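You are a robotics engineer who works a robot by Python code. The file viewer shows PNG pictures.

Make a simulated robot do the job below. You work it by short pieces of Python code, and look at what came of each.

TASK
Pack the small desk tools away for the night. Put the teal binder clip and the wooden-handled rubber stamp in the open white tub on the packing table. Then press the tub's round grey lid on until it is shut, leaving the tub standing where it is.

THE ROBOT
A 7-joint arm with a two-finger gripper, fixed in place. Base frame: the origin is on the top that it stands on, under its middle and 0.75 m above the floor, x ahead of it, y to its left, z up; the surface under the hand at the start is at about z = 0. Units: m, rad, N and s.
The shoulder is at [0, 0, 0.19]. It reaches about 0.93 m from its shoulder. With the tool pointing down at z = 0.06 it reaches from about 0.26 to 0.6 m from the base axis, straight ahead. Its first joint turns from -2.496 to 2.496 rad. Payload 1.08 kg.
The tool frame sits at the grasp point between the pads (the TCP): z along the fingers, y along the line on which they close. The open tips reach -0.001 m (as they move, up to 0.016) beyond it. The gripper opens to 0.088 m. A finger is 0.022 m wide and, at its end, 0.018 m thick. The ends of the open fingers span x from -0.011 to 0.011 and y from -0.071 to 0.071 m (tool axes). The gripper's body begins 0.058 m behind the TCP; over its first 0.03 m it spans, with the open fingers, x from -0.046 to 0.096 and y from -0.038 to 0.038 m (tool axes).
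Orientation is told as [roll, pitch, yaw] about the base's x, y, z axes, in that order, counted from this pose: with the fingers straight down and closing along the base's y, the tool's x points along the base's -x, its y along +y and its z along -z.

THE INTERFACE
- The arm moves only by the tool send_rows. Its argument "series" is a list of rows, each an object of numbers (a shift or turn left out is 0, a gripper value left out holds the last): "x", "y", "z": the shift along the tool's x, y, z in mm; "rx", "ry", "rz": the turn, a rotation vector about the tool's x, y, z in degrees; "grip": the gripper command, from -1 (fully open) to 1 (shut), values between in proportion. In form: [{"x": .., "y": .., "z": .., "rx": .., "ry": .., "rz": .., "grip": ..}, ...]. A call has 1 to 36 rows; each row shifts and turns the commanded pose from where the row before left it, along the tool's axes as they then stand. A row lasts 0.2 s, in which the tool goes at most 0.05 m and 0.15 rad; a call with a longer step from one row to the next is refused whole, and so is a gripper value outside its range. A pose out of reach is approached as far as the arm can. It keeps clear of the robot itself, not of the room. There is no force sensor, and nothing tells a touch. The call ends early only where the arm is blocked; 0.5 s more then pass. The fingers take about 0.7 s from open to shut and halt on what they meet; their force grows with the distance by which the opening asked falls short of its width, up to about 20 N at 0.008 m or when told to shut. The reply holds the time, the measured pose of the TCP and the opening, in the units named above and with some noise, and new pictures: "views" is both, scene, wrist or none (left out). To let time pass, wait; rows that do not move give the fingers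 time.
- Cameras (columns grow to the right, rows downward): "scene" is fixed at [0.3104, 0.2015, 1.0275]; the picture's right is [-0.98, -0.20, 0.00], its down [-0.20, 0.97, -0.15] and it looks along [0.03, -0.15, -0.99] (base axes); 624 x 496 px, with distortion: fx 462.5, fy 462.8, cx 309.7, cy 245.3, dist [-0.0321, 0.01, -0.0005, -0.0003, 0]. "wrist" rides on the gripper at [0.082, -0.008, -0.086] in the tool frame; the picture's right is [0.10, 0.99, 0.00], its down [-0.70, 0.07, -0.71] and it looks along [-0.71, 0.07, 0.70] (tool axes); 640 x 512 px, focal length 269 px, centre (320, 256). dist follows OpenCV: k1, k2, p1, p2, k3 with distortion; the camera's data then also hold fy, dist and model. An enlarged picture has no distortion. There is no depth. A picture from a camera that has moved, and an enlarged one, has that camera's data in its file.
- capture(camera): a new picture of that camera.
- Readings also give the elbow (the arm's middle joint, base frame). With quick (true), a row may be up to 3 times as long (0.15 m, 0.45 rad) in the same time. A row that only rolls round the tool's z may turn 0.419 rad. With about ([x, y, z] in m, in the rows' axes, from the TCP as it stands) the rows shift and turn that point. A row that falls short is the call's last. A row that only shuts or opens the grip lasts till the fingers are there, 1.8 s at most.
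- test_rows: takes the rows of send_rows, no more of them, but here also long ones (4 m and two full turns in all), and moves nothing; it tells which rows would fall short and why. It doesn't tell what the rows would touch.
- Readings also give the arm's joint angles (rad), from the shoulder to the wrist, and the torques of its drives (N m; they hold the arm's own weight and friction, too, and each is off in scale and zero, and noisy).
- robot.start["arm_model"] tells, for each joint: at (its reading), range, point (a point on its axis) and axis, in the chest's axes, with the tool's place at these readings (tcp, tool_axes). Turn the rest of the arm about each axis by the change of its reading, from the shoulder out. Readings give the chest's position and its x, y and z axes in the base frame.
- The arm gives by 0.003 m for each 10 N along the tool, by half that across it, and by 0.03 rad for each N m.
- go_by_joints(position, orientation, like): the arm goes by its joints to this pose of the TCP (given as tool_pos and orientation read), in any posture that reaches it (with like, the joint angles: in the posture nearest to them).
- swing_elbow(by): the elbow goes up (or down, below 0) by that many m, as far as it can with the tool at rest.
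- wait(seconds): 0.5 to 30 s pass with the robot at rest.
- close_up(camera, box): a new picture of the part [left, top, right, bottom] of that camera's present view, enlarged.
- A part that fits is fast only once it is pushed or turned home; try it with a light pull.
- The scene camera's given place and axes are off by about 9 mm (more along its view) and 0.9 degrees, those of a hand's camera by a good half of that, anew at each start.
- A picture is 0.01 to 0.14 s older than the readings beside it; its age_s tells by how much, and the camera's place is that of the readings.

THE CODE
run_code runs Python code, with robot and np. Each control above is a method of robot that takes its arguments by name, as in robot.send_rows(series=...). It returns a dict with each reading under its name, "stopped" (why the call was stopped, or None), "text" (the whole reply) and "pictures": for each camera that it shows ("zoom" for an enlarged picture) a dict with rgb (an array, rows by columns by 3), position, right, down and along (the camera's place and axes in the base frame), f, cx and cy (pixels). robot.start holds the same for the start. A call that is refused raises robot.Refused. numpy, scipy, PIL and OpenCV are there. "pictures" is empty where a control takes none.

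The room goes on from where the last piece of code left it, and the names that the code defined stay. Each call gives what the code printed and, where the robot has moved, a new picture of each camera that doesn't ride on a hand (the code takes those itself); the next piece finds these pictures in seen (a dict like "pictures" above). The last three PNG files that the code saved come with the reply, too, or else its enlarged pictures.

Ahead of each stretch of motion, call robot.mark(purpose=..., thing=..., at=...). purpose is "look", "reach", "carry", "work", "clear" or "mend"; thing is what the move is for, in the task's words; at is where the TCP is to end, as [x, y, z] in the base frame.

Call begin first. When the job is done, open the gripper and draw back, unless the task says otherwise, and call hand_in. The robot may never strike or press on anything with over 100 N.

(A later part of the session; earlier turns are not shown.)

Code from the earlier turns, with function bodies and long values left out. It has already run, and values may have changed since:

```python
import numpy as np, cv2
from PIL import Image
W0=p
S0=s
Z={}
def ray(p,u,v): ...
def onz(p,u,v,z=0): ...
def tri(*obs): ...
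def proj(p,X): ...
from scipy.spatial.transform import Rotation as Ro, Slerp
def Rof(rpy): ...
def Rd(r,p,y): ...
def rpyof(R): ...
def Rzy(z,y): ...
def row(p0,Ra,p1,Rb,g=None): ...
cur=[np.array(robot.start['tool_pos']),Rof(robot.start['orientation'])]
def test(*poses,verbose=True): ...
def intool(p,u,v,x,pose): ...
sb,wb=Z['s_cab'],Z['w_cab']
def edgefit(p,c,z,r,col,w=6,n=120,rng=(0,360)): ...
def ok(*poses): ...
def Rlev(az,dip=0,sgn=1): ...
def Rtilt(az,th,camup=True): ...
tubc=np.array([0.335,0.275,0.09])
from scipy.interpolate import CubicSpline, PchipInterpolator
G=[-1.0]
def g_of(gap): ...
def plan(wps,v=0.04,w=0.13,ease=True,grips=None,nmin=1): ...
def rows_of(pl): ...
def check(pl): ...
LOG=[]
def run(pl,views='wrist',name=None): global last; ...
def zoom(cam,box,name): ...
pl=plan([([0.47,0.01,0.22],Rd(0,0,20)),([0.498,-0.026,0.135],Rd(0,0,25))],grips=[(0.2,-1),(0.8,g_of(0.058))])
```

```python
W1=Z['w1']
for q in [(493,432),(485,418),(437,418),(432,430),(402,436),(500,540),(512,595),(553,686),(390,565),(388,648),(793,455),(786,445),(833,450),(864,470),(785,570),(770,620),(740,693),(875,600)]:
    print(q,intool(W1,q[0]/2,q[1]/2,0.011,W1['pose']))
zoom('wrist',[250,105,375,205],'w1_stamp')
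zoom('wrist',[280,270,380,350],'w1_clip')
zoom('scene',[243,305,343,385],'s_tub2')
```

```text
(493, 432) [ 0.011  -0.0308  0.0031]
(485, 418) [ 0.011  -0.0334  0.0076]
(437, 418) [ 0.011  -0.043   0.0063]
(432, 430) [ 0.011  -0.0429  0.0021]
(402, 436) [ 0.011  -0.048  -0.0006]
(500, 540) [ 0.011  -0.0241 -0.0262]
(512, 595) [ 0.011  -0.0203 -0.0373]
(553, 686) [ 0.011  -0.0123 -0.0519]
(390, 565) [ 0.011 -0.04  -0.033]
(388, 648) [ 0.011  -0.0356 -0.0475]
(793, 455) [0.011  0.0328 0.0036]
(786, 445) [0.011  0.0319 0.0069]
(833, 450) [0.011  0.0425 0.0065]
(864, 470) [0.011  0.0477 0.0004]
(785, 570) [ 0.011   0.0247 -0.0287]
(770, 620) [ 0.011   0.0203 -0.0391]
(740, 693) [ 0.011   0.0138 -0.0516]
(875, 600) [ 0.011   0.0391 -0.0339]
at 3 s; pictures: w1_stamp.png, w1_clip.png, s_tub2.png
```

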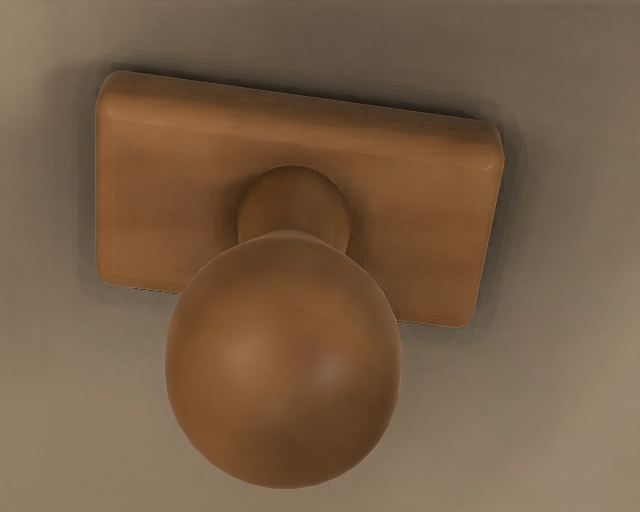

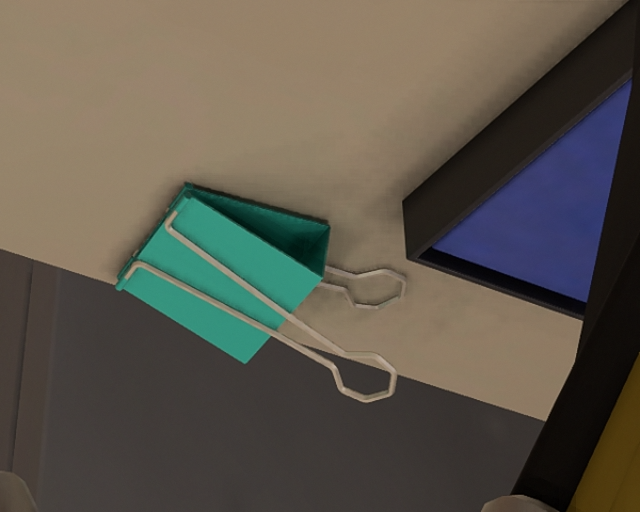

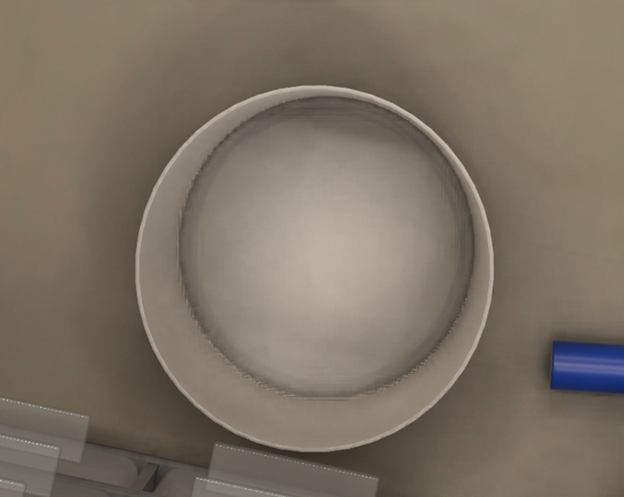

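```python
from scipy.optimize import least_squares
from scipy.ndimage import map_coordinates, gaussian_filter
Z['s0']=S0
def edge_pts(name,pts,mode='grad',w=5,n=90,closed=True,keep=None,sig=1.0):
    img=gaussian_filter(Z[name]['rgb'].astype(float),(sig,sig,0))
    pts=np.array(pts,np.float32)
    if closed:
        (cx,cy),(A,B),ang=cv2.fitEllipse(pts);a=np.radians(ang);t=np.linspace(0,2*np.pi,n,endpoint=False)
        M=np.array([[np.cos(a),-np.sin(a)],[np.sin(a),np.cos(a)]])
        C=np.c_[A/2*np.cos(t),B/2*np.sin(t)]@M.T+[cx,cy];N=np.c_[np.cos(t)/A,np.sin(t)/B]@M.T
    else:
        C=pts[0]+np.outer(np.linspace(0.02,0.98,n),pts[1]-pts[0]);d=pts[1]-pts[0];N=np.tile([-d[1],d[0]],(n,1)).astype(float)
    N/=np.linalg.norm(N,axis=1)[:,None];out=[];s=np.arange(-w,w+.01,0.2)
    H,Wd=img.shape[:2]
    for c,nn in zip(C,N):
        if not(3<c[0]<Wd-4 and 3<c[1]<H-4):continue
        if keep and not keep(*c):continue
        q=c+np.outer(s,nn)
        pr=np.stack([map_coordinates(img[...,k],[q[:,1],q[:,0]],order=1,mode='nearest') for k in range(3)],1)
        if mode=='grad': sc_=np.linalg.norm(np.gradient(pr,axis=0),axis=1)
        elif mode=='bright': sc_=pr.sum(1)
        elif mode=='dark': sc_=-pr.sum(1)
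        i=np.argmax(sc_)
        if 0<i<len(s)-1: out.append(q[i]+0.5)
    return np.array(out)
PTS={
 'jawN':[('s_clip2',389,115),('w_clip2',118,156),('w1_clip',184,195)],
 'jawF':[('s_clip2',178,96),('w_clip2',160,335),('w1_clip',119,288)],
 'spNT':[('s_clip2',341,275),('w_clip2',318,206),('w1_clip',322,278)],
 'spFT':[('s_clip2',128,257),('w_clip2',349,386),('w1_clip',246,363)],
 'spNB':[('s_clip2',365,298),('w_clip2',344,142),('w1_clip',329,224)],
 'bendN':[('s_clip2',325,110),('w_clip2',130,210),('w1_clip',167,228)],
 'bendF':[('s_clip2',239,99),('w_clip2',148,285),('w1_clip',136,264)],
 'loopU':[('s_clip2',189,399),('w_clip2',497,350),('w1_clip',391,394)],
 'loopL':[('s_clip2',238,442),('w_clip2',543,233),('w1_clip',402,297)],
 'ink':[('s_clip2',402,354),('w_clip2',393,139),('w1_clip',407,260)],
 'knob':[('s_lid',103.5,177),('w_lid',321.5,472.5),('w1_stamp',284,362)],
 'spot1':[('s_cab',421,338),('w_cab',503,385)],
 'spot2':[('s_cab',365,373),('w_cab',513,436)],
}
CIR={'lid':[('s_lid',edge_pts('s_lid',[(241,262),(541,262),(391,116),(391,409),(285,158),(497,159),(497,366),(285,366)],w=3,keep=lambda u,v:v<300)),
            ('w_lid',edge_pts('w_lid',[(152,140),(240,45),(427,240),(340,340),(180,232),(270,320),(350,92)],w=4,keep=lambda u,v:(u-290)*0.75-(v-190)*0.66<-10)),
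            ('w1',edge_pts('w1',[(297,2),(305,35),(325,70),(355,93),(385,98),(420,88),(460,56),(494,2)],w=3,n=160))],
     'rim':[('s_tub2',edge_pts('s_tub2',[(137,270),(492,268),(315,88),(314,449),(189,142),(440,142),(440,396),(189,396)],'bright',w=5)),
            ('w_tub',edge_pts('w_tub',[(104,295),(464,220),(310,51),(245,468),(150,150),(420,368),(130,400),(420,95)],'bright',w=6))],
     'bot':[('s_tub2',edge_pts('s_tub2',[(180,245),(474,247),(327,97),(327,398),(222,352),(432,352),(222,140)],'dark',w=6,keep=lambda u,v:v>200)),
            ('w_tub',edge_pts('w_tub',[(110,300),(210,370),(310,315),(367,180),(345,95),(300,58),(150,352)],'dark',w=6,keep=lambda u,v:(u-230)*0.8+(v-200)*0.6>20))]}
LIN={'side':[('s_lid',edge_pts('s_lid',[(0,28),(624,149)],closed=False,n=20,w=4)),
             ('w_lid',edge_pts('w_lid',[(91,0),(280,512)],closed=False,n=20,w=4,keep=lambda u,v:v<120 or v>280)),
             ('w1',edge_pts('w1',[(260,0),(172,273)],closed=False,n=20,w=3))],
     'far':[('s_clip2',edge_pts('s_clip2',[(185,0),(53,497)],closed=False,n=15,w=5)),
            ('w_clip',edge_pts('w_clip',[(0,295),(640,338)],closed=False,n=20,w=4,keep=lambda u,v:u<220 or u>440)),
            ('w1_clip',edge_pts('w1_clip',[(0,250),(545,421)],closed=False,n=20,w=4,keep=lambda u,v:u<105 or u>410))]}
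def show(items,fn):
    ims=[]
    for name,pts in items:
        im=cv2.resize(Z[name]['rgb'].copy(),(640,512));sx=640/Z[name]['rgb'].shape[1];sy=512/Z[name]['rgb'].shape[0]
        for q in pts: cv2.circle(im,(int(q[0]*sx),int(q[1]*sy)),1,(255,0,0),-1)
        ims.append(im)
    while len(ims)%3: ims.append(np.zeros_like(ims[0]))
    Image.fromarray(np.vstack([np.hstack(ims[i:i+3]) for i in range(0,len(ims),3)])).save(fn)
show([o for k in CIR for o in CIR[k]],'edges.png')
```

```text
at 3 s; pictures: edges.png
```

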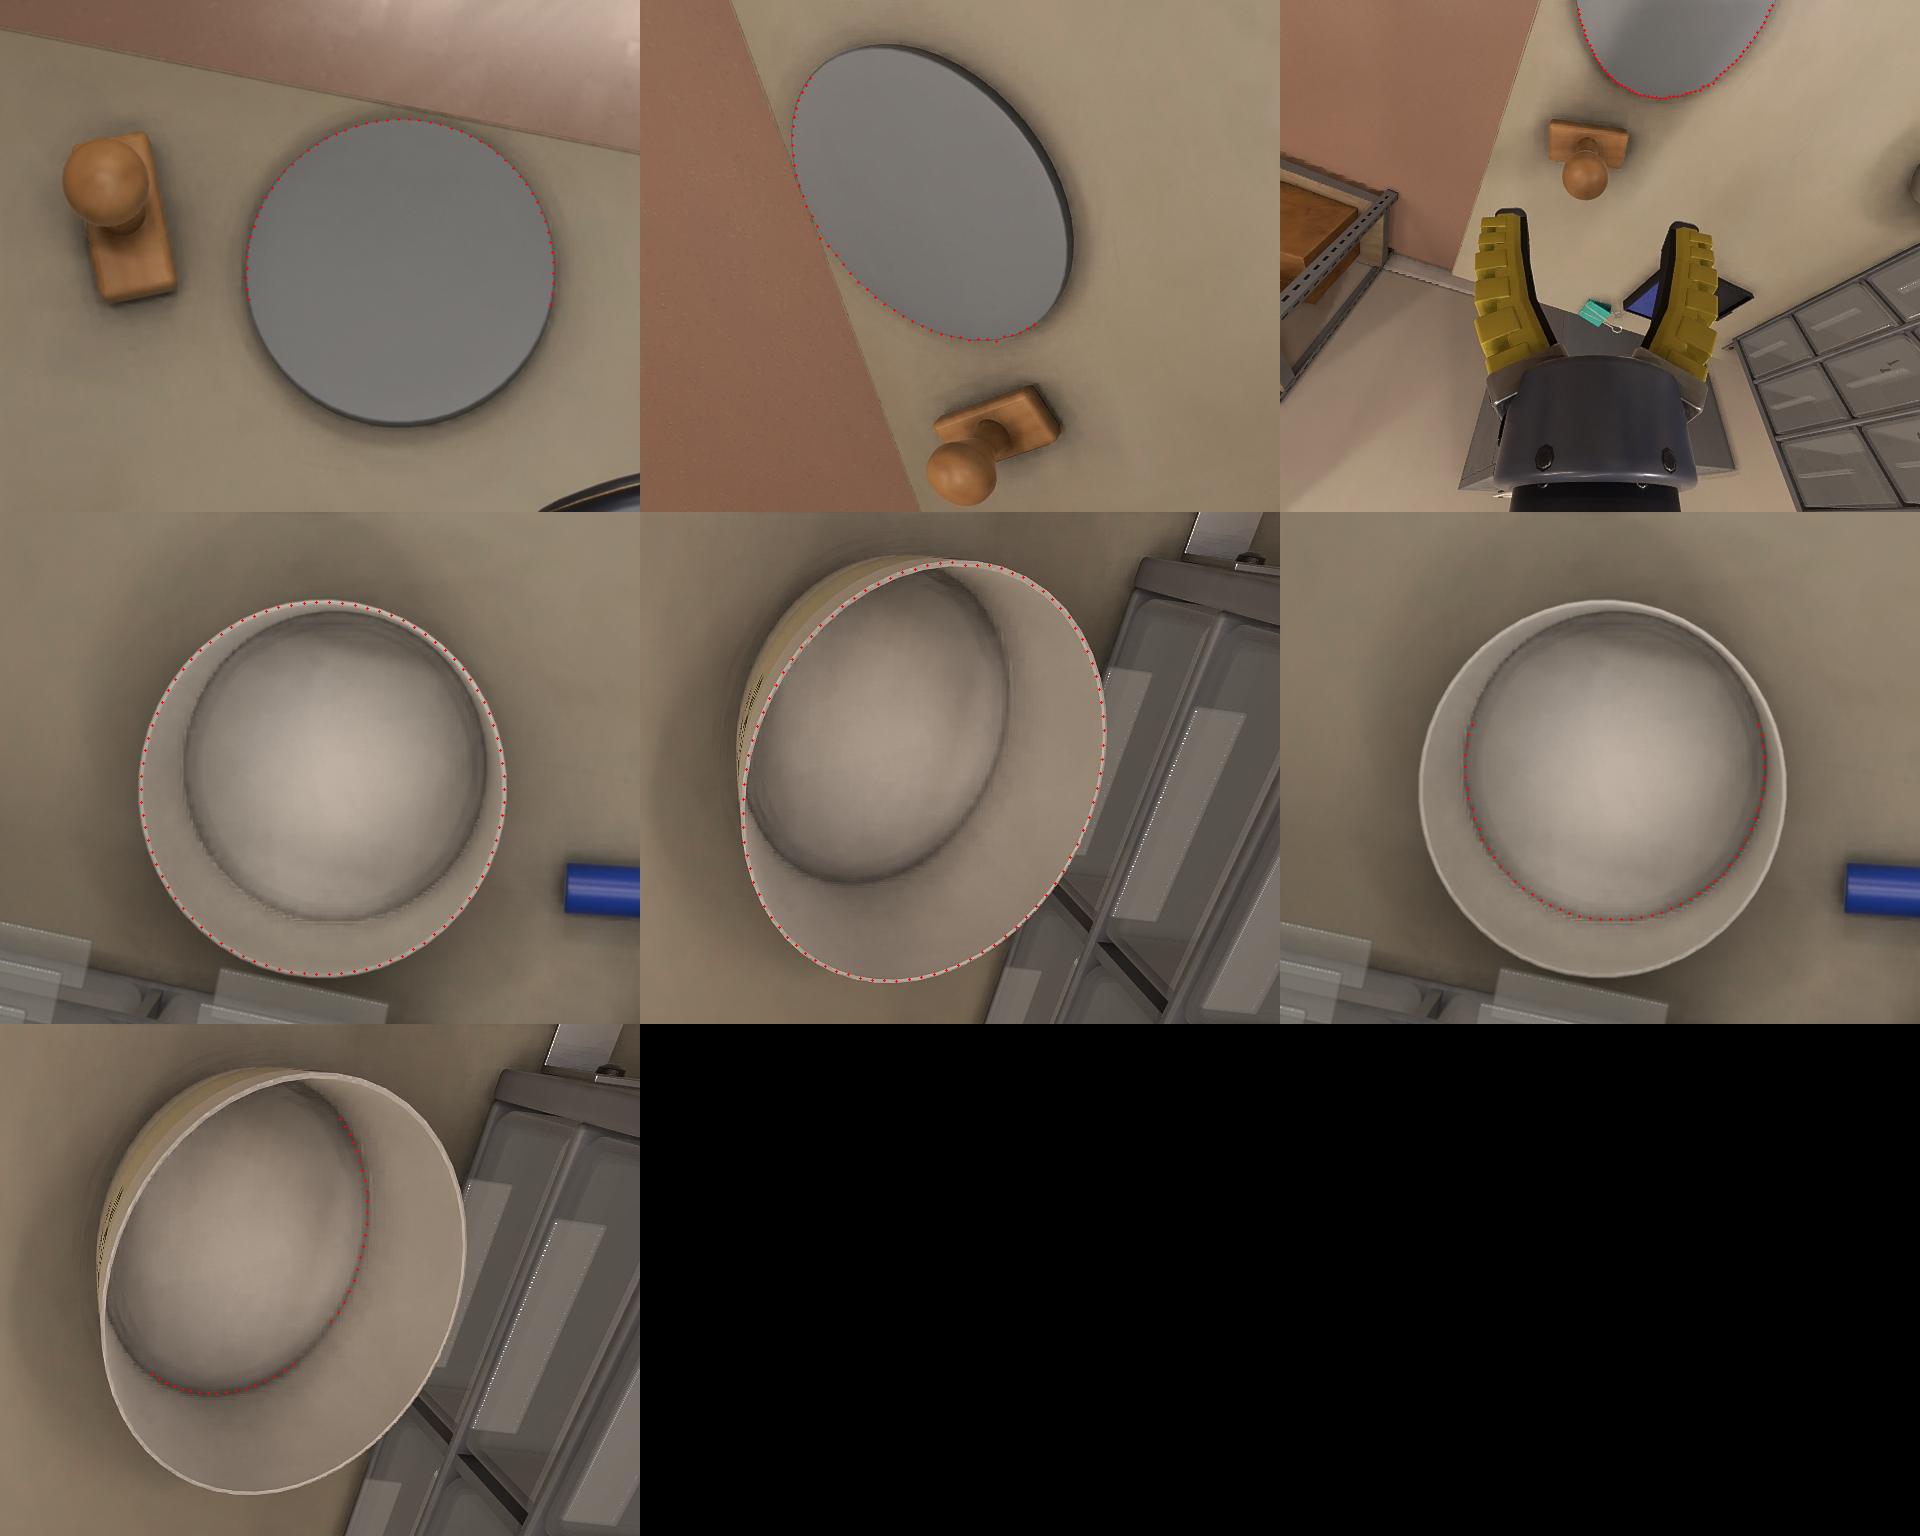

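```python
def vkey(name):
    p=Z[name]
    return 'S' if p['position'][2]>0.9 else tuple(np.round(p['position'],3))
def corr(p,e,ev=None):
    M=np.c_[p['right'],p['down'],p['along']]
    U,_,Vt=np.linalg.svd(M);M=U@Vt
    if ev is not None: e=e+ev
    q=dict(p);q['position']=p['position']+M@e[:3];M2=M@Ro.from_rotvec(e[3:]).as_matrix()
    q['right'],q['down'],q['along']=M2.T
    return q
def rays(p,uv):
    uv=np.atleast_2d(np.array(uv,float))
    if p.get('dist') is not None:
        K=np.array([[p['f'],0,p['cx']],[0,p.get('fy',p['f']),p['cy']],[0,0,1]])
        xy=cv2.undistortPoints(uv[:,None,:],K,np.array(p['dist']))[:,0]
    else: xy=(uv-[p['cx'],p['cy']])/p['f']
    return p['along']+xy[:,:1]*p['right']+xy[:,1:]*p['down']
def plane(p,uv,z):
    d=rays(p,uv);s=(z-p['position'][2])/d[:,2];return p['position']+d*s[:,None],s
EST={'S':np.zeros(6),'W':np.zeros(6),'zt':np.zeros(1),'lid':np.array([.4,-.03,.008,.06]),'rim':np.array([.335,.275,.09,.057]),'bot':np.array([.335,.275,.002,.05]),'side':np.array([-0.095,0]),'far':np.array([0.745,0])}
EXTRA=[]
def solve():
    names=set(o[0] for D in (PTS,CIR,LIN) for k in D for o in D[k])
    views=sorted(set(vkey(n) for n in names)-{'S'})
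    for v in views: EST.setdefault(v,np.zeros(6))
    for k in PTS: EST.setdefault(k,tri(*[(Z[n],u,v) for n,u,v in PTS[k]])[0])
    keys=['S','W','zt']+views+list(PTS)+list(CIR)+list(LIN)
    sz=np.cumsum([0]+[len(EST[k]) for k in keys])
    def un(x): return {k:x[sz[i]:sz[i+1]] for i,k in enumerate(keys)}
    def res(x,rep=False):
        E=un(x);cam={n:(corr(Z[n],E['S']) if vkey(n)=='S' else corr(Z[n],E['W'],E[vkey(n)])) for n in names}
        out=[E['S']/[.006,.006,.012,.012,.012,.012],E['W']/[.003,.003,.005,.007,.007,.007],E['zt']/0.001]
        for v in views: out.append(E[v]/[.0005,.0005,.0005,.0015,.0015,.0015])
        for k in PTS:
            for n,u,v in PTS[k]:
                c=cam[n];sg=max(0.0005*c['f'] if vkey(n)!='S' else 0.0004*c['f'],1.0)*(3 if k.startswith('spot') else 1)
                r_=(proj(c,E[k])[0]-[u,v])/sg;out.append(r_)
                if rep and np.abs(r_).max()>2: print(k,n,r_)
        for k in CIR:
            for n,uv in CIR[k]:
                c=cam[n];X,s=plane(c,uv,E[k][2]);sg=s*max(1/c['f'],0.0004)*np.sqrt(len(uv)/8)*(4 if k.startswith('bot') else 1)
                d=np.linalg.norm(X[:,:2]-E[k][:2],axis=1)-E[k][3];out.append(d/sg)
                if rep: print(k,n,'rms mm',round(1000*d.std(),2),'mean',round(1000*d.mean(),2))
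        for k in LIN:
            for n,uv in LIN[k]:
                c=cam[n];X,s=plane(c,uv,E['zt'][0]);sg=s*max(1/c['f'],0.0004)*np.sqrt(len(uv)/3)
                d=(X[:,1]-E[k][0]-E[k][1]*(X[:,0]-0.4)) if k=='side' else (X[:,0]-E[k][0]-E[k][1]*(X[:,1]-0.1));out.append(d/sg)
                if rep: print(k,n,'rms mm',round(1000*d.std(),2),'mean',round(1000*d.mean(),2))
        out.append((E['bot'][:2]-E['rim'][:2])/0.0005);out.append([(E['bot'][2]-E['zt'][0]-0.002)/0.002])
        out.append([(E['loopL'][2]-E['zt'][0]-0.001)/0.0007])
        for f in EXTRA: out.append(np.atleast_1d(f(E,cam)))
        return np.concatenate(out)
    x0=np.concatenate([EST[k] for k in keys])
    s=least_squares(res,x0,loss='soft_l1',f_scale=2,x_scale=0.001)
    res(s.x,True);E=un(s.x);sd=un(np.sqrt(np.diag(np.linalg.pinv(s.jac.T@s.jac))))
    for k in keys: EST[k]=E[k].copy();print(k,E[k],'+-',np.round(sd[k]*1000,1))
def C(name):
    p=Z[name] if isinstance(name,str) else name
    if p['position'][2]>0.9: return corr(p,EST['S'])
    return corr(p,EST['W'],EST.get(tuple(np.round(p['position'],3))))
solve()
```

```text
lid s_lid rms mm 0.13 mean 0.01
lid w_lid rms mm 0.39 mean 0.07
lid w1 rms mm 0.39 mean -0.09
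rim s_tub2 rms mm 0.08 mean -0.01
rim w_tub rms mm 0.13 mean 0.01
bot s_tub2 rms mm 0.19 mean -0.24
bot w_tub rms mm 0.27 mean 0.24
side s_lid rms mm 0.53 mean -0.07
side w_lid rms mm 0.28 mean -0.04
side w1 rms mm 0.4 mean 0.05
far s_clip2 rms mm 0.1 mean 0.01
far w_clip rms mm 0.1 mean 0.07
far w1_clip rms mm 0.05 mean -0.05
S [-0.0039 -0.0016  0.0202 -0.0067 -0.0106  0.0039] +- [3.9 3.7 4.3 3.8 3.6 4.4]
W [-0.0003  0.0007 -0.0072 -0.0015 -0.0022  0.    ] +- [2.4 2.  3.2 2.6 3.4 3.8]
zt [-0.0001] +- [1.]
(np.float64(0.28), np.float64(0.184), np.float64(0.444)) [ 0.     -0.     -0.0001 -0.0001 -0.0004 -0.0001] +- [0.5 0.5 0.5 1.3 1.4 1.2]
(np.float64(0.43), np.float64(-0.066), np.float64(0.222)) [-0.      0.      0.     -0.      0.0003  0.0001] +- [0.5 0.5 0.5 1.3 1.4 1.3]
jawN [0.7055 0.0811 0.0036] +- [2.5 2.3 1.1]
jawF [0.7456 0.0858 0.0044] +- [2.5 2.3 1.1]
spNT [0.7015 0.1145 0.0162] +- [2.5 2.3 1.1]
spFT [0.742  0.1188 0.0162] +- [2.5 2.3 1.1]
spNB [0.7015 0.1168 0.0011] +- [2.5 2.3 1.1]
bendN [0.7165 0.0828 0.0053] +- [2.5 2.3 1.1]
bendF [0.7339 0.0843 0.0046] +- [2.5 2.3 1.1]
loopU [0.7187 0.1439 0.0282] +- [2.5 2.2 1.1]
loopL [0.7184 0.1488 0.0011] +- [2.5 2.2 1.1]
ink [0.686  0.1267 0.0161] +- [2.5 2.2 1.1]
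knob [ 0.5098 -0.03    0.0605] +- [2.8 2.6 1.4]
spot1 [0.3998 0.376  0.2989] +- [3.3 3.3 3.2]
spot2 [0.4359 0.4096 0.2992] +- [3.4 3.3 3.1]
lid [ 0.4027 -0.0312  0.0114  0.0585] +- [3.1 2.9 1.4 0.3]
rim [0.3421 0.272  0.1005 0.0551] +- [3.  2.5 2.2 0.3]
bot [0.3422 0.2721 0.0027 0.0507] +- [3.1 2.6 2.1 0.6]
side [-0.0962  0.0008] +- [3.1 5.1]
far [ 0.7512 -0.0019] +- [2.5 6. ]
at 3 s; pictures: none, as the robot has not moved
```

```python
pl=plan([([0.506,-0.0295,0.10],Rd(0,0,25)),([0.5085,-0.0305,0.060],Rd(0,0,25))],v=0.022)
check(pl)
robot.mark(purpose='reach',thing='wooden-handled rubber stamp',at=[0.5085,-0.0305,0.06])
r=run(pl,name='w2')
```

```text
6 rows: every row is in reach
stopped: None t 4.3 pos [ 0.5109 -0.0282  0.0603] err mm [2.4 2.3 0.3] rot err deg [0.05 0.02 0.21] gap 0.0601
  q [-0.195, 0.396, 0.206, 0.255, -0.187, 0.304, -0.515] tau [-0.1, -7.53, -1.61, -1.46, -0.05, 0.03, 0.01]
at 4 s; pictures: scene, w2.png
```

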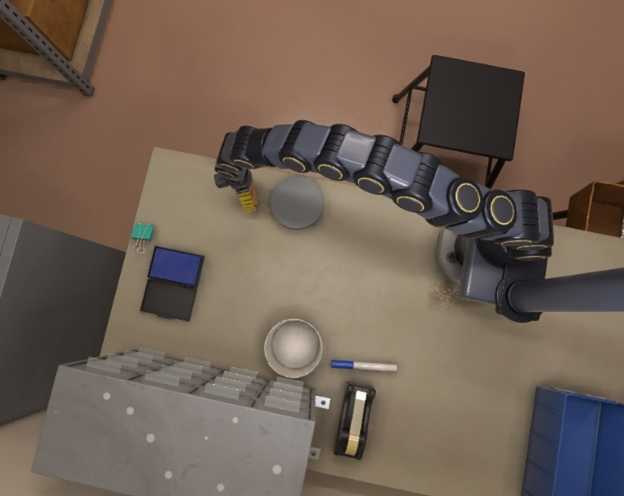

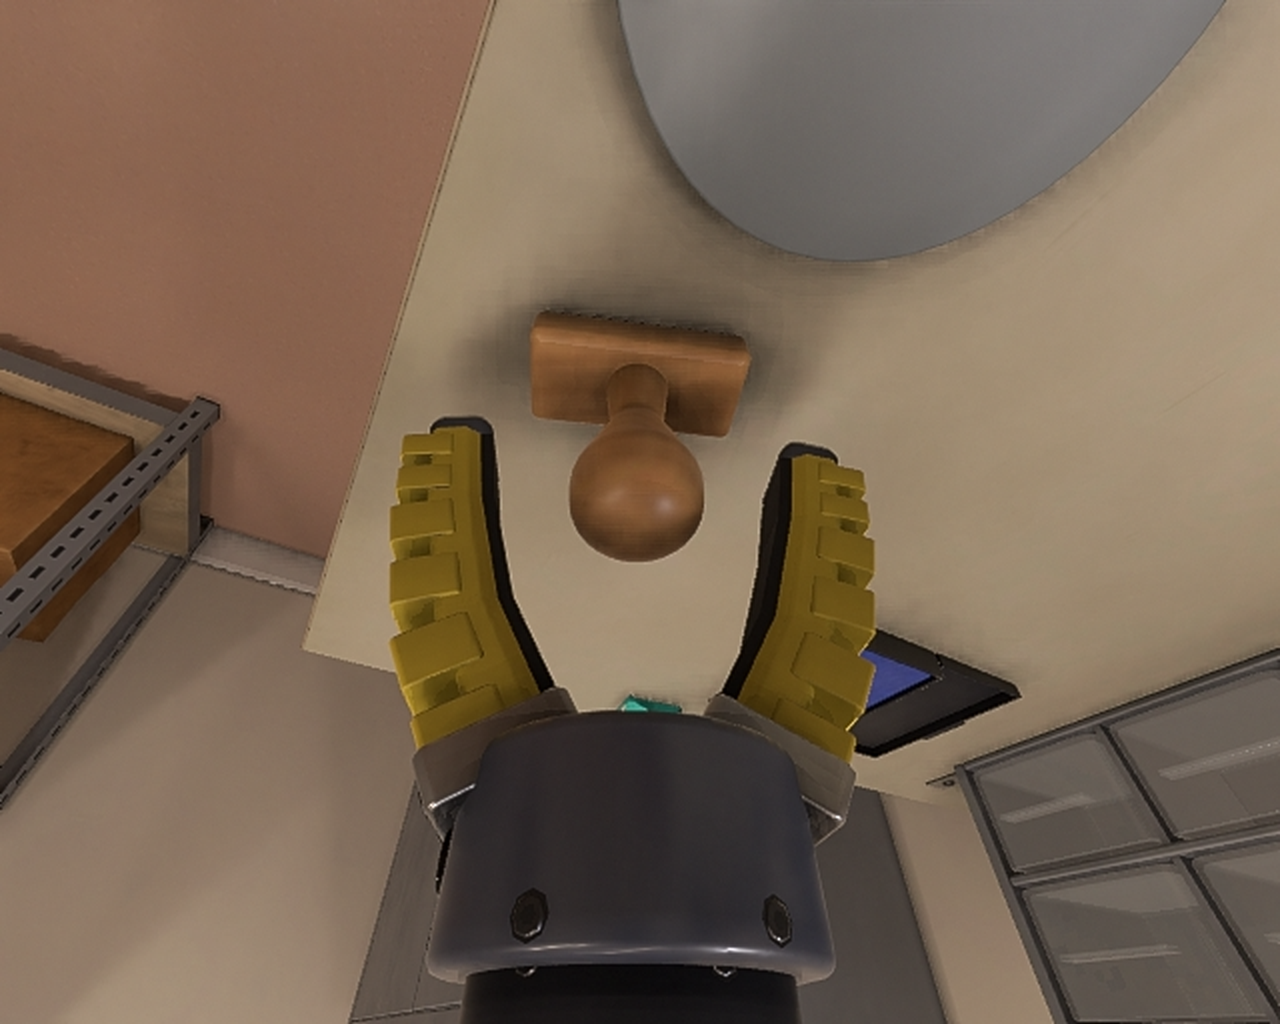

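```python
PTS['knob'].append(('w2',318.3,247.6))
CIR['lid'].append(('w2',edge_pts('w2',[(309,3),(318,47),(340,92),(380,123),(425,130),(480,119),(550,76),(611,2)],w=3,n=160)))
LIN['side'].append(('w2',edge_pts('w2',[(248,0),(152,324)],closed=False,n=20,w=3)))
solve()
for n in ['w0','w1','w2']:
    p=Z[n];P,R=p['pose'];print(R.T@(p['position']-P),R.T@np.c_[p['right'],p['down'],p['along']])
P,R=Z['w2']['pose'];print('knob in tool',R.T@(EST['knob']-P))
for q in [(493,432),(485,418),(437,418),(402,436),(500,540),(793,455),(786,445),(833,450),(864,470),(785,570)]:
    print(q,intool(C('w2'),q[0]/2,q[1]/2,0.011,Z['w2']['pose']))
```

```text
lid s_lid rms mm 0.15 mean -0.01
lid w_lid rms mm 0.4 mean 0.09
lid w1 rms mm 0.39 mean -0.11
lid w2 rms mm 0.63 mean 0.05
rim s_tub2 rms mm 0.08 mean -0.02
rim w_tub rms mm 0.13 mean 0.01
bot s_tub2 rms mm 0.2 mean -0.24
bot w_tub rms mm 0.29 mean 0.25
side s_lid rms mm 0.55 mean -0.13
side w_lid rms mm 0.27 mean 0.01
side w1 rms mm 0.33 mean -0.13
side w2 rms mm 0.52 mean 0.01
far s_clip2 rms mm 0.09 mean 0.01
far w_clip rms mm 0.1 mean 0.07
far w1_clip rms mm 0.05 mean -0.04
S [-0.003  -0.0019  0.0189 -0.0072 -0.011   0.0037] +- [3.8 3.7 3.7 3.7 3.5 4.3]
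W [-0.0003  0.0005 -0.0081 -0.0018 -0.0015  0.0002] +- [2.4 2.  2.8 2.4 3.2 3.7]
zt [-0.0001] +- [1.]
(np.float64(0.28), np.float64(0.184), np.float64(0.444)) [ 0.     -0.     -0.0001 -0.0002 -0.0004  0.    ] +- [0.5 0.5 0.5 1.3 1.3 1.2]
(np.float64(0.43), np.float64(-0.066), np.float64(0.222)) [-0.0001  0.0001  0.0003 -0.0001  0.0003 -0.0001] +- [0.4 0.4 0.5 1.2 1.3 1.2]
(np.float64(0.44), np.float64(-0.071), np.float64(0.144)) [ 0.     -0.     -0.0003  0.0003  0.0001  0.0001] +- [0.4 0.4 0.5 1.5 1.4 1.4]
jawN [0.7056 0.0814 0.0036] +- [2.4 2.2 1.1]
jawF [0.7457 0.0861 0.0044] +- [2.4 2.2 1.1]
spNT [0.7015 0.1148 0.0162] +- [2.4 2.1 1.1]
spFT [0.742  0.1192 0.0163] +- [2.4 2.1 1.1]
spNB [0.7015 0.1171 0.0011] +- [2.4 2.1 1.1]
bendN [0.7166 0.0831 0.0052] +- [2.4 2.2 1.1]
bendF [0.734  0.0846 0.0046] +- [2.4 2.2 1.1]
loopU [0.7187 0.1443 0.0283] +- [2.4 2.1 1.1]
loopL [0.7185 0.1491 0.0011] +- [2.4 2.1 1.1]
ink [0.686  0.127  0.0161] +- [2.4 2.1 1.1]
knob [ 0.5097 -0.0301  0.0602] +- [2.7 2.5 1.3]
spot1 [0.3992 0.3765 0.2994] +- [3.2 3.3 3.1]
spot2 [0.4354 0.41   0.2996] +- [3.3 3.3 3. ]
lid [ 0.4024 -0.0313  0.0108  0.0586] +- [2.9 2.8 1.3 0.3]
rim [0.3415 0.2724 0.1005 0.0551] +- [2.8 2.4 2.2 0.3]
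bot [0.3417 0.2725 0.0027 0.0508] +- [2.9 2.5 2.1 0.6]
side [-0.0961  0.0004] +- [2.9 5. ]
far [ 0.7513 -0.0015] +- [2.4 5.8]
[ 0.0805 -0.0077 -0.087 ] [[ 0.105  -0.7015 -0.705 ]
 [ 0.9945  0.0727  0.0758]
 [-0.0019 -0.7091  0.7051]]
[ 0.0806 -0.0075 -0.0869] [[ 0.1021 -0.7022 -0.7046]
 [ 0.9947  0.0719  0.0726]
 [-0.0002 -0.7083  0.7059]]
[ 0.0818 -0.0083 -0.0842] [[ 0.1029 -0.701  -0.7057]
 [ 0.9947  0.072   0.0736]
 [-0.0008 -0.7095  0.7047]]
knob in tool [ 0.0019 -0.0012  0.0001]
(493, 432) [ 0.011  -0.0346  0.0076]
(485, 418) [ 0.011  -0.0373  0.0125]
(437, 418) [ 0.011  -0.0478  0.011 ]
(402, 436) [ 0.011  -0.0533  0.0036]
(500, 540) [ 0.011  -0.0272 -0.0243]
(793, 455) [0.011  0.0349 0.0081]
(786, 445) [0.011  0.0339 0.0117]
(833, 450) [0.011  0.0454 0.0113]
(864, 470) [0.011  0.0511 0.0046]
(785, 570) [ 0.011   0.0261 -0.027 ]
at 4 s; pictures: none, as the robot has not moved
```

```python
# re-base my record of the commanded pose on the readings (constant offset from the noisy first reading)
cur[0]=cur[0]+np.array([0.0018,0.0014,0.0008]);cur[1]=Ro.from_rotvec([0.0015,0,0.003]).as_matrix()@cur[1]
robot.mark(purpose='reach',thing='wooden-handled rubber stamp',at=[0.510,-0.029,0.06])
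r=run([(cur[0],cur[1],1.0)],name='w3')
```

```text
stopped: None t 5.1 pos [ 0.5109 -0.028   0.0602] err mm [ 0.6  1.1 -0.6] rot err deg [-0.03  0.02  0.04] gap 0.0296
  q [-0.195, 0.396, 0.206, 0.255, -0.187, 0.304, -0.515] tau [0.18, -7.76, -1.24, -1.9, -0.08, 0.02, 0.01]
at 5 s; pictures: scene, w3.png
```

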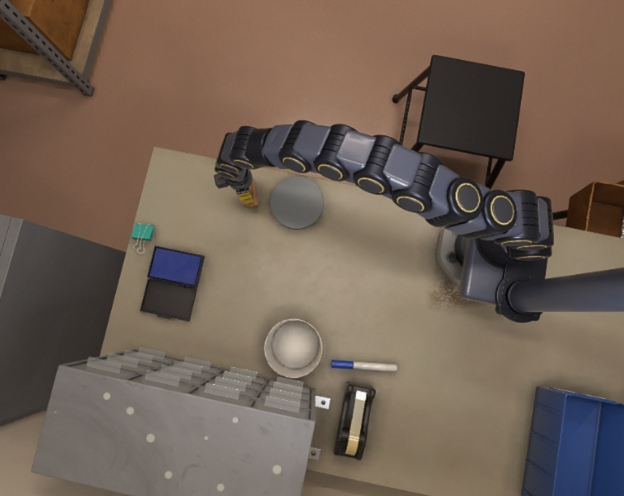

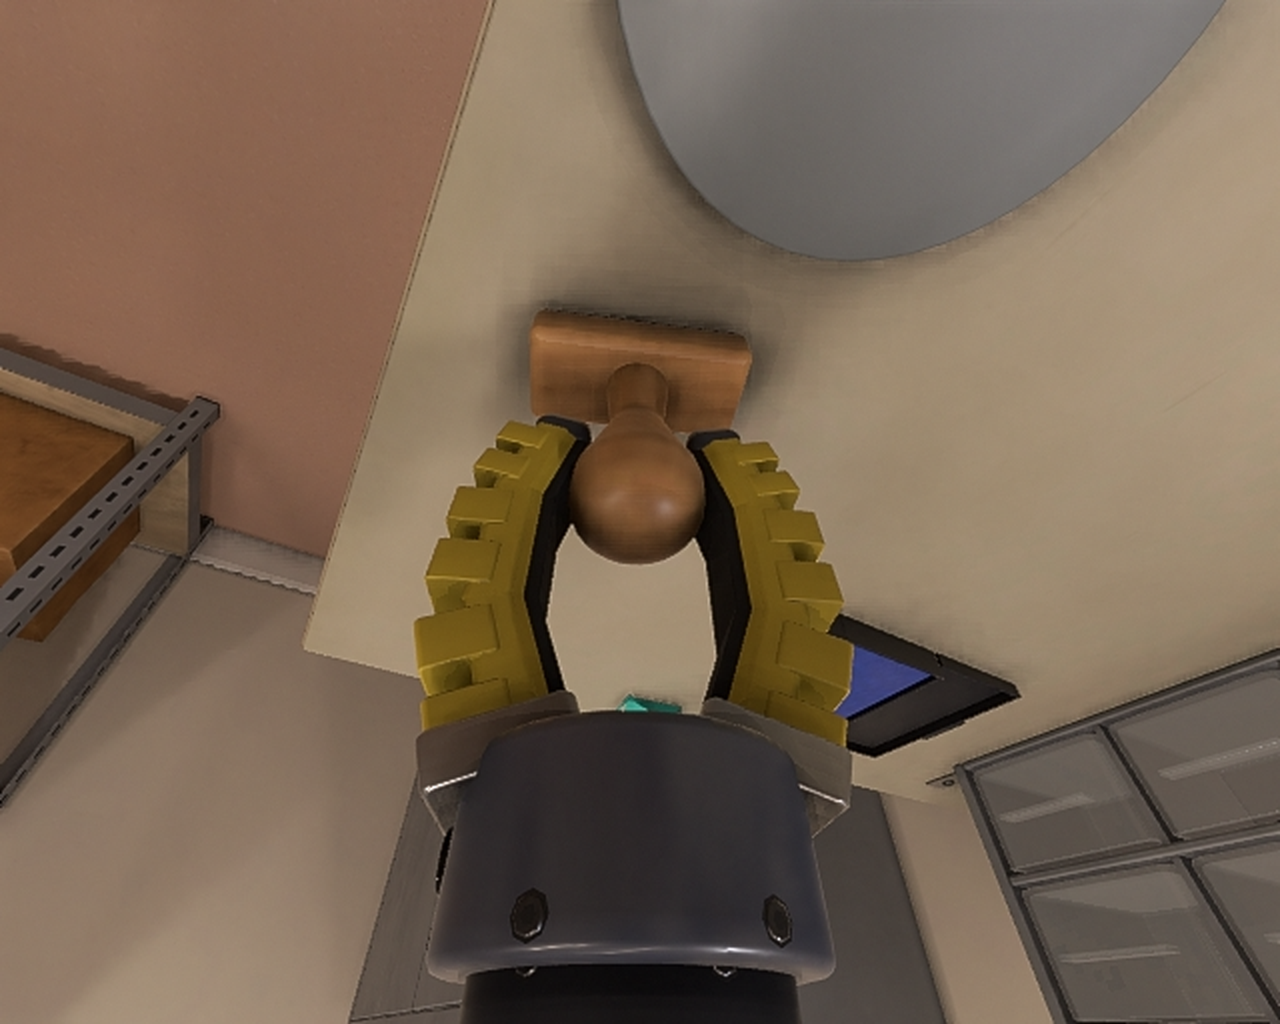

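```python
c=C('w3');po=Z['w3']['pose']
for q in [(588,428),(583,440),(543,417),(508,421),(497,432),(474,467),(447,513),(427,572),(415,622),(541,492),(525,597),(548,690),(692,437),(702,450),(736,431),(771,443),(799,487),(824,543),(843,600),(852,648),(736,506),(751,608)]:
    print(q,intool(c,q[0]/2,q[1]/2,0.011,po))
B=np.array([plane(c,[(u/2,v/2)],0.014)[0][0] for u,v in [(531,333),(751,359),(728,436),(533,415)]])
print((B-po[0])@po[1])
pl=plan([([0.505,-0.02,0.125],Rd(0,0,24)),([0.43,0.14,0.195],Rd(0,0,10)),([0.361,0.271,0.185],Rd(0,0,0))])
check(pl)
robot.mark(purpose='carry',thing='wooden-handled rubber stamp',at=[0.361,0.272,0.063])
r=run(pl,name='w4')
```

```text
(588, 428) [ 0.011  -0.0135  0.0117]
(583, 440) [ 0.011  -0.0143  0.007 ]
(543, 417) [ 0.011  -0.0243  0.0145]
(508, 421) [ 0.011  -0.0319  0.0118]
(497, 432) [ 0.011  -0.0336  0.0074]
(474, 467) [ 0.011  -0.036  -0.0049]
(447, 513) [ 0.011  -0.0382 -0.0186]
(427, 572) [ 0.011  -0.038  -0.0328]
(415, 622) [ 0.011  -0.0372 -0.0427]
(541, 492) [ 0.011  -0.0214 -0.0109]
(525, 597) [ 0.011  -0.0208 -0.0367]
(548, 690) [ 0.011 -0.015 -0.053]
(692, 437) [0.011  0.011  0.0115]
(702, 450) [0.011  0.013  0.0069]
(736, 431) [0.011  0.0221 0.0154]
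(771, 443) [0.011  0.0301 0.0118]
(799, 487) [ 0.011   0.0338 -0.0033]
(824, 543) [ 0.011   0.0354 -0.0195]
(843, 600) [ 0.011   0.0356 -0.0332]
(852, 648) [ 0.011   0.0344 -0.0431]
(736, 506) [ 0.011   0.0187 -0.0108]
(751, 608) [ 0.011   0.0182 -0.0362]
[[ 0.0152 -0.0314  0.0462]
 [ 0.0137  0.0297  0.0462]
 [-0.0134  0.0291  0.0462]
 [-0.0116 -0.0319  0.0462]]
13 rows: every row is in reach
stopped: None t 8.1 pos [0.3582 0.2718 0.1815] err mm [-2.8  0.8 -3.5] rot err deg [0.4  0.29 0.11] gap 0.0166
  q [-0.559, 0.243, -0.089, 0.367, 0.171, 0.316, 0.576] tau [0.03, -7.34, 0.02, -2.2, -0.05, 0.0, -0.04]
at 8 s; pictures: scene, w4.png
```

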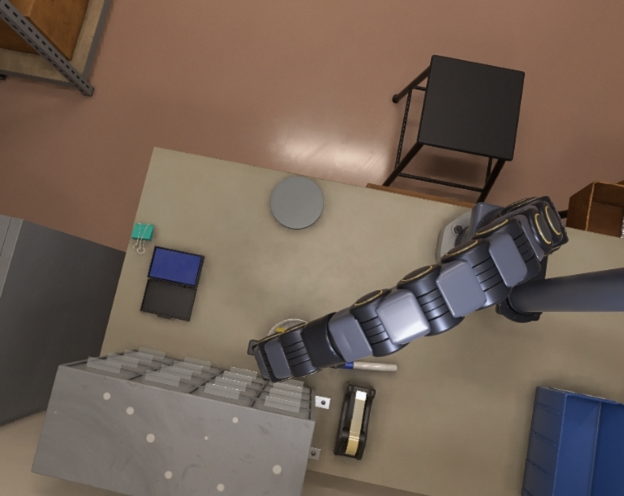

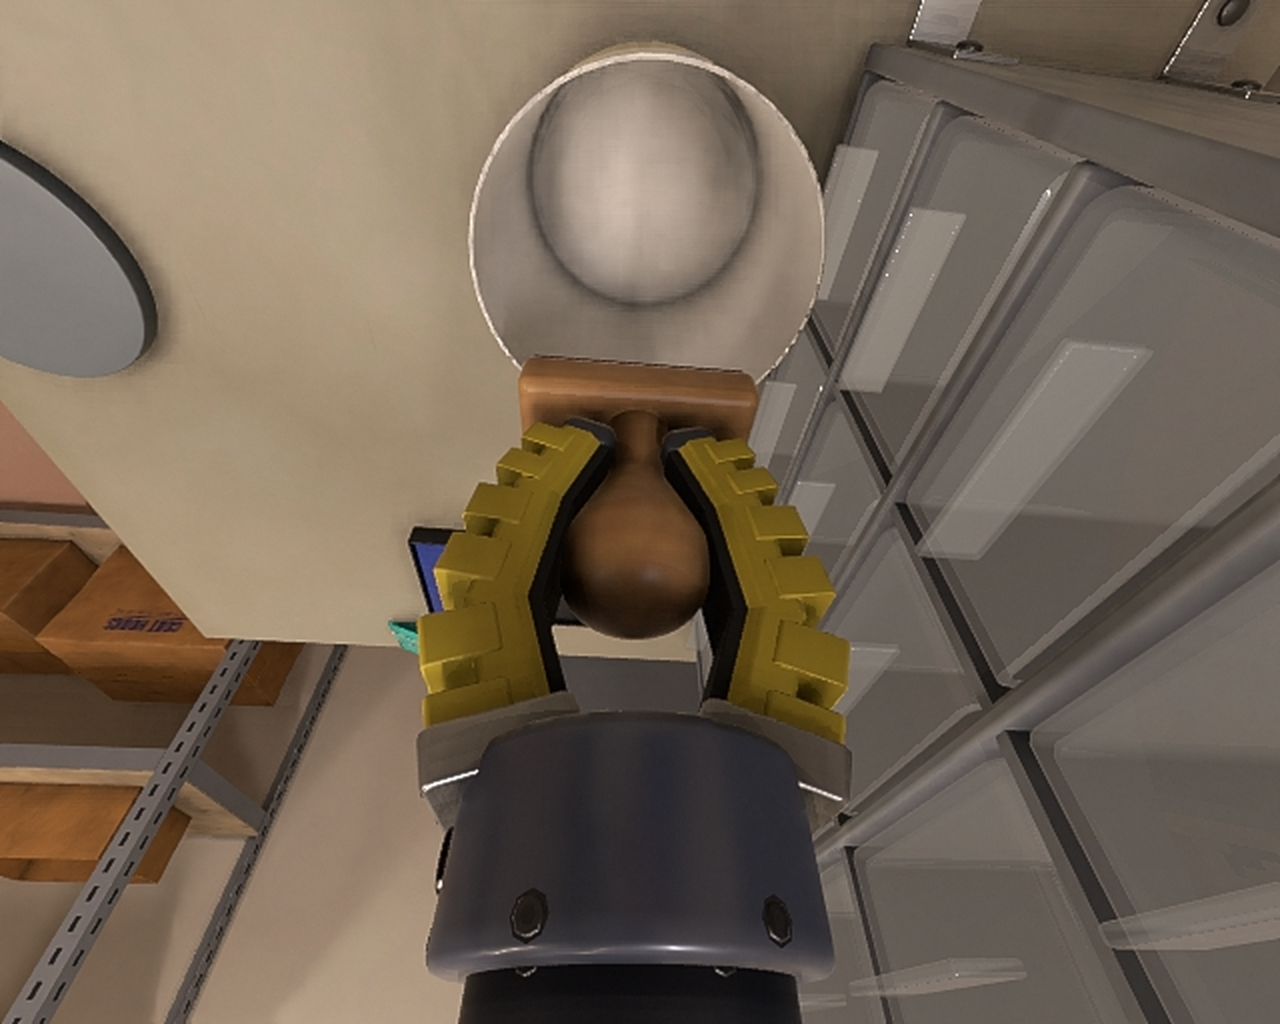

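```python
zoom('wrist',[240,165,400,325],'w4_stamp')
zoom('wrist',[215,10,435,200],'w4_tub')
print(Z['w4']['position'],Z['w4_tub']['position'],Z['w4_stamp']['position'])
```

```text
[0.2768 0.2641 0.2674] [0.2768 0.2641 0.2674] [0.2768 0.2641 0.2674]
at 8 s; pictures: w4_stamp.png, w4_tub.png
```

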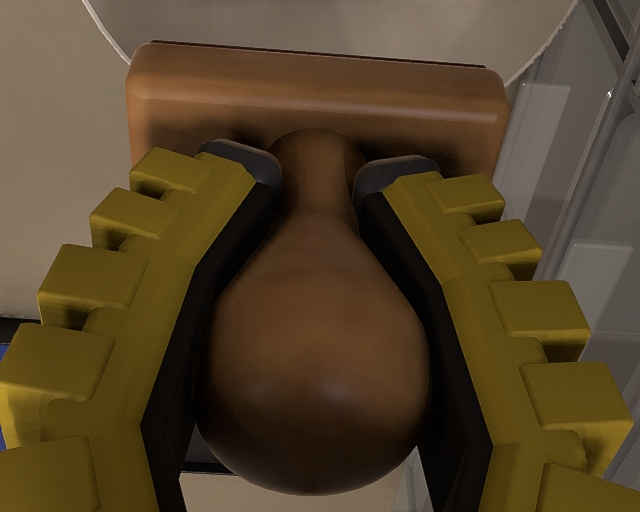

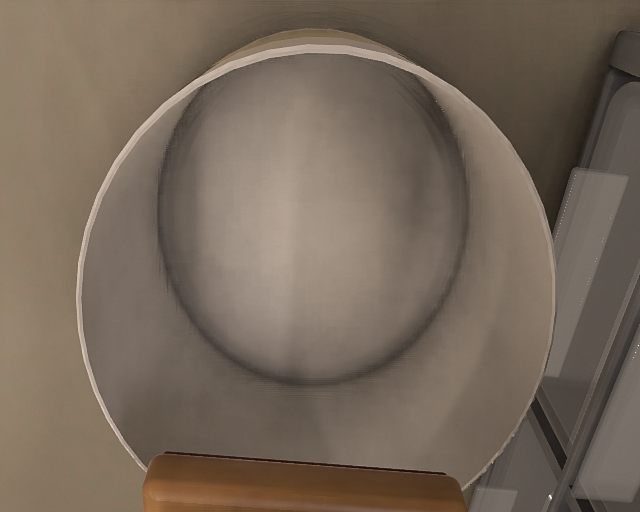

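```python
CIR['rim'].append(('w4_tub',edge_pts('w4_tub',[(80,295),(552,290),(315,48),(140,135),(490,123),(120,438),(510,440),(200,82)],'bright',w=6,keep=lambda u,v:v<440 and u<500)))
CIR['bot'].append(('w4_tub',edge_pts('w4_tub',[(159,205),(467,205),(312,383),(200,330),(425,328),(190,100),(437,100)],'dark',w=6,keep=lambda u,v:v>130)))
CIR['lid'].append(('w4',edge_pts('w4',[(2,180),(20,186),(40,188),(60,184),(70,175),(73,160),(60,125),(30,92),(2,74)],w=2,n=160,keep=lambda u,v:v>178)))
PTS['ink'].append(('w4',204.5,264.5))
solve()
def sphere(name,uv,r=None):
    c=C(name);d=rays(c,uv);d/=np.linalg.norm(d,axis=1)[:,None]
    a=np.linalg.lstsq(d,np.ones(len(d)),rcond=None)[0];ca=1/np.linalg.norm(a);a*=ca
    return c['position'],a,np.sqrt(1-ca*ca)
o,a,s=sphere('w2',np.array([(570,495),(704,495),(636,561),(589,542),(684,542)])/2)
rk=np.linalg.norm(EST['knob']-o)*s;print('knob r',rk)
o,a,s=sphere('w4_stamp',[(315,494),(235,468),(400,462),(205,430),(428,420),(270,487),(360,486)])
P,R=Z['w4']['pose'];K=o+a*rk/s;print('knob in tool',R.T@(K-P))
for x in [0.012,0.014,0.016]:
  print([intool(C('w4_stamp'),u,v,x,(P,R)) for u,v in [(152,41),(485,66),(128,95),(510,118)]])
print('before',[intool(C('w3'),u/2,v/2,0.015,Z['w3']['pose']) for u,v in [(543,311),(738,335),(531,333),(751,359)]])
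```

```text
ink w4 [11.8414 48.7811]
lid s_lid rms mm 0.14 mean -0.02
lid w_lid rms mm 0.4 mean 0.07
lid w1 rms mm 0.38 mean -0.16
lid w2 rms mm 0.64 mean 0.05
lid w4 rms mm 0.41 mean 0.27
rim s_tub2 rms mm 0.08 mean -0.08
rim w_tub rms mm 0.14 mean 0.04
rim w4_tub rms mm 0.07 mean 0.01
bot s_tub2 rms mm 0.17 mean -0.16
bot w_tub rms mm 0.24 mean 0.17
bot w4_tub rms mm 0.27 mean 0.02
side s_lid rms mm 0.54 mean -0.12
side w_lid rms mm 0.27 mean -0.01
side w1 rms mm 0.36 mean -0.09
side w2 rms mm 0.54 mean -0.01
far s_clip2 rms mm 0.09 mean 0.03
far w_clip rms mm 0.11 mean 0.06
far w1_clip rms mm 0.06 mean -0.05
S [-0.0052 -0.0023  0.0173 -0.0076 -0.0094  0.0011] +- [3.7 3.6 3.4 3.4 3.2 3.4]
W [-0.0007  0.0016 -0.0078 -0.0012  0.0005 -0.0014] +- [2.4 1.7 2.6 2.3 2.7 3. ]
zt [-0.0002] +- [1.]
(np.float64(0.277), np.float64(0.264), np.float64(0.267)) [-0.0003  0.0003  0.0002 -0.0008 -0.0003 -0.0001] +- [0.5 0.5 0.5 1.5 1.3 1.3]
(np.float64(0.28), np.float64(0.184), np.float64(0.444)) [ 0.0002 -0.0002 -0.0005  0.0001 -0.0003 -0.    ] +- [0.5 0.5 0.5 1.2 1.2 1.1]
(np.float64(0.43), np.float64(-0.066), np.float64(0.222)) [-0.0001  0.0001  0.0004  0.0003  0.0004  0.    ] +- [0.4 0.4 0.5 1.2 1.3 1.2]
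(np.float64(0.44), np.float64(-0.071), np.float64(0.144)) [ 0.0001 -0.0001 -0.0002  0.0003  0.0001  0.0001] +- [0.4 0.4 0.5 1.5 1.4 1.4]
jawN [0.7063 0.0824 0.0035] +- [2.2 1.9 1.1]
jawF [0.7464 0.0872 0.0043] +- [2.1 1.9 1.1]
spNT [0.7022 0.1159 0.0161] +- [2.1 1.9 1.1]
spFT [0.7427 0.1203 0.0162] +- [2.1 1.8 1.1]
spNB [0.7021 0.1182 0.0011] +- [2.1 1.9 1.1]
bendN [0.7173 0.0842 0.0052] +- [2.1 1.9 1.1]
bendF [0.7347 0.0857 0.0045] +- [2.1 1.9 1.1]
loopU [0.7193 0.1454 0.0282] +- [2.1 1.8 1.1]
loopL [0.719  0.1503 0.001 ] +- [2.1 1.8 1.1]
ink [0.6866 0.128  0.0161] +- [2.1 1.9 1.1]
knob [ 0.5106 -0.0296  0.0605] +- [2.5 2.3 1.3]
spot1 [0.3995 0.3773 0.2995] +- [3.  3.3 3.1]
spot2 [0.4357 0.411  0.2998] +- [3.  3.2 3. ]
lid [ 0.4031 -0.0311  0.0111  0.0587] +- [2.7 2.6 1.3 0.3]
rim [0.3417 0.2729 0.0998 0.0553] +- [2.6 2.3 1.6 0.2]
bot [0.3418 0.273  0.0028 0.0508] +- [2.6 2.4 2.  0.5]
side [-0.0961  0.0035] +- [2.7 4. ]
far [ 0.752  -0.0041] +- [2.1 4.8]
knob r 0.015455142381768337
knob in tool [ 0.003  -0.0007 -0.0234]
[array([ 0.012 , -0.0288,  0.036 ]), array([0.012 , 0.0271, 0.0383]), array([ 0.012 , -0.0301,  0.0196]), array([0.012 , 0.0291, 0.023 ])]
[array([ 0.014 , -0.0283,  0.0325]), array([0.014 , 0.0261, 0.0347]), array([ 0.014 , -0.0295,  0.0166]), array([0.014 , 0.0281, 0.0199])]
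[array([ 0.016 , -0.0277,  0.029 ]), array([0.016 , 0.0252, 0.0312]), array([ 0.016 , -0.0289,  0.0136]), array([0.016 , 0.0271, 0.0167])]
before [array([ 0.015 , -0.0298,  0.0576]), array([0.015 , 0.0265, 0.0549]), array([ 0.015 , -0.0312,  0.0442]), array([0.015 , 0.0284, 0.0416])]
at 8 s; pictures: none, as the robot has not moved
```

```python
PTS['ink']=PTS['ink'][:3]
pl=plan([([0.3615,0.2722,0.13],Rd(0,0,0)),([0.3615,0.2722,0.050],Rd(0,0,0))],v=0.022)
check(pl)
robot.mark(purpose='carry',thing='wooden-handled rubber stamp',at=[0.360,0.273,0.044])
r=run(pl,name='w5')
def campose(p):
    M=np.c_[p['right'],p['down'],p['along']];R=M@MOUNT_R.T;return p['position']-R@MOUNT_P,R
ms=[Z[n] for n in ['w0','w1','w2','w3','w4','w5']]
MOUNT_R=Ro.from_matrix([p['pose'][1].T@np.c_[p['right'],p['down'],p['along']] for p in ms]).mean().as_matrix()
MOUNT_P=np.mean([p['pose'][1].T@(p['position']-p['pose'][0]) for p in ms],0);print(MOUNT_P)
for p in ms: print(campose(p)[0],p['pose'][0],np.degrees(rpyof(campose(p)[1])))
```

```text
9 rows: every row is in reach
stopped: None t 10.2 pos [0.3616 0.2733 0.0489] err mm [ 0.1  1.1 -1.1] rot err deg [0.4  0.29 0.11] gap 0.0166
  q [-0.553, 0.347, -0.098, 0.37, 0.178, 0.206, 0.572] tau [0.23, -7.47, 0.14, -1.28, -0.06, -0.03, -0.05]
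[ 0.0814 -0.0076 -0.0858]
[0.3615 0.192  0.3583] [0.3607 0.1917 0.3571] [ 0.1047  0.0147 -0.0007]
[ 0.5006 -0.0244  0.1363] [ 0.5001 -0.0248  0.1353] [ 0.2341 -0.05   25.2741]
[ 0.5108 -0.0288  0.0587] [ 0.5109 -0.0282  0.0603] [ 0.1595 -0.0296 25.2055]
[ 0.5108 -0.0286  0.0587] [ 0.5109 -0.028   0.0602] [ 0.149  -0.0551 25.2258]
[0.3577 0.2722 0.1812] [0.3582 0.2718 0.1815] [0.2405 0.2959 0.1001]
[0.3613 0.2735 0.0502] [0.3616 0.2733 0.0489] [0.1434 0.2829 0.0548]
at 10 s; pictures: scene, w5.png
```

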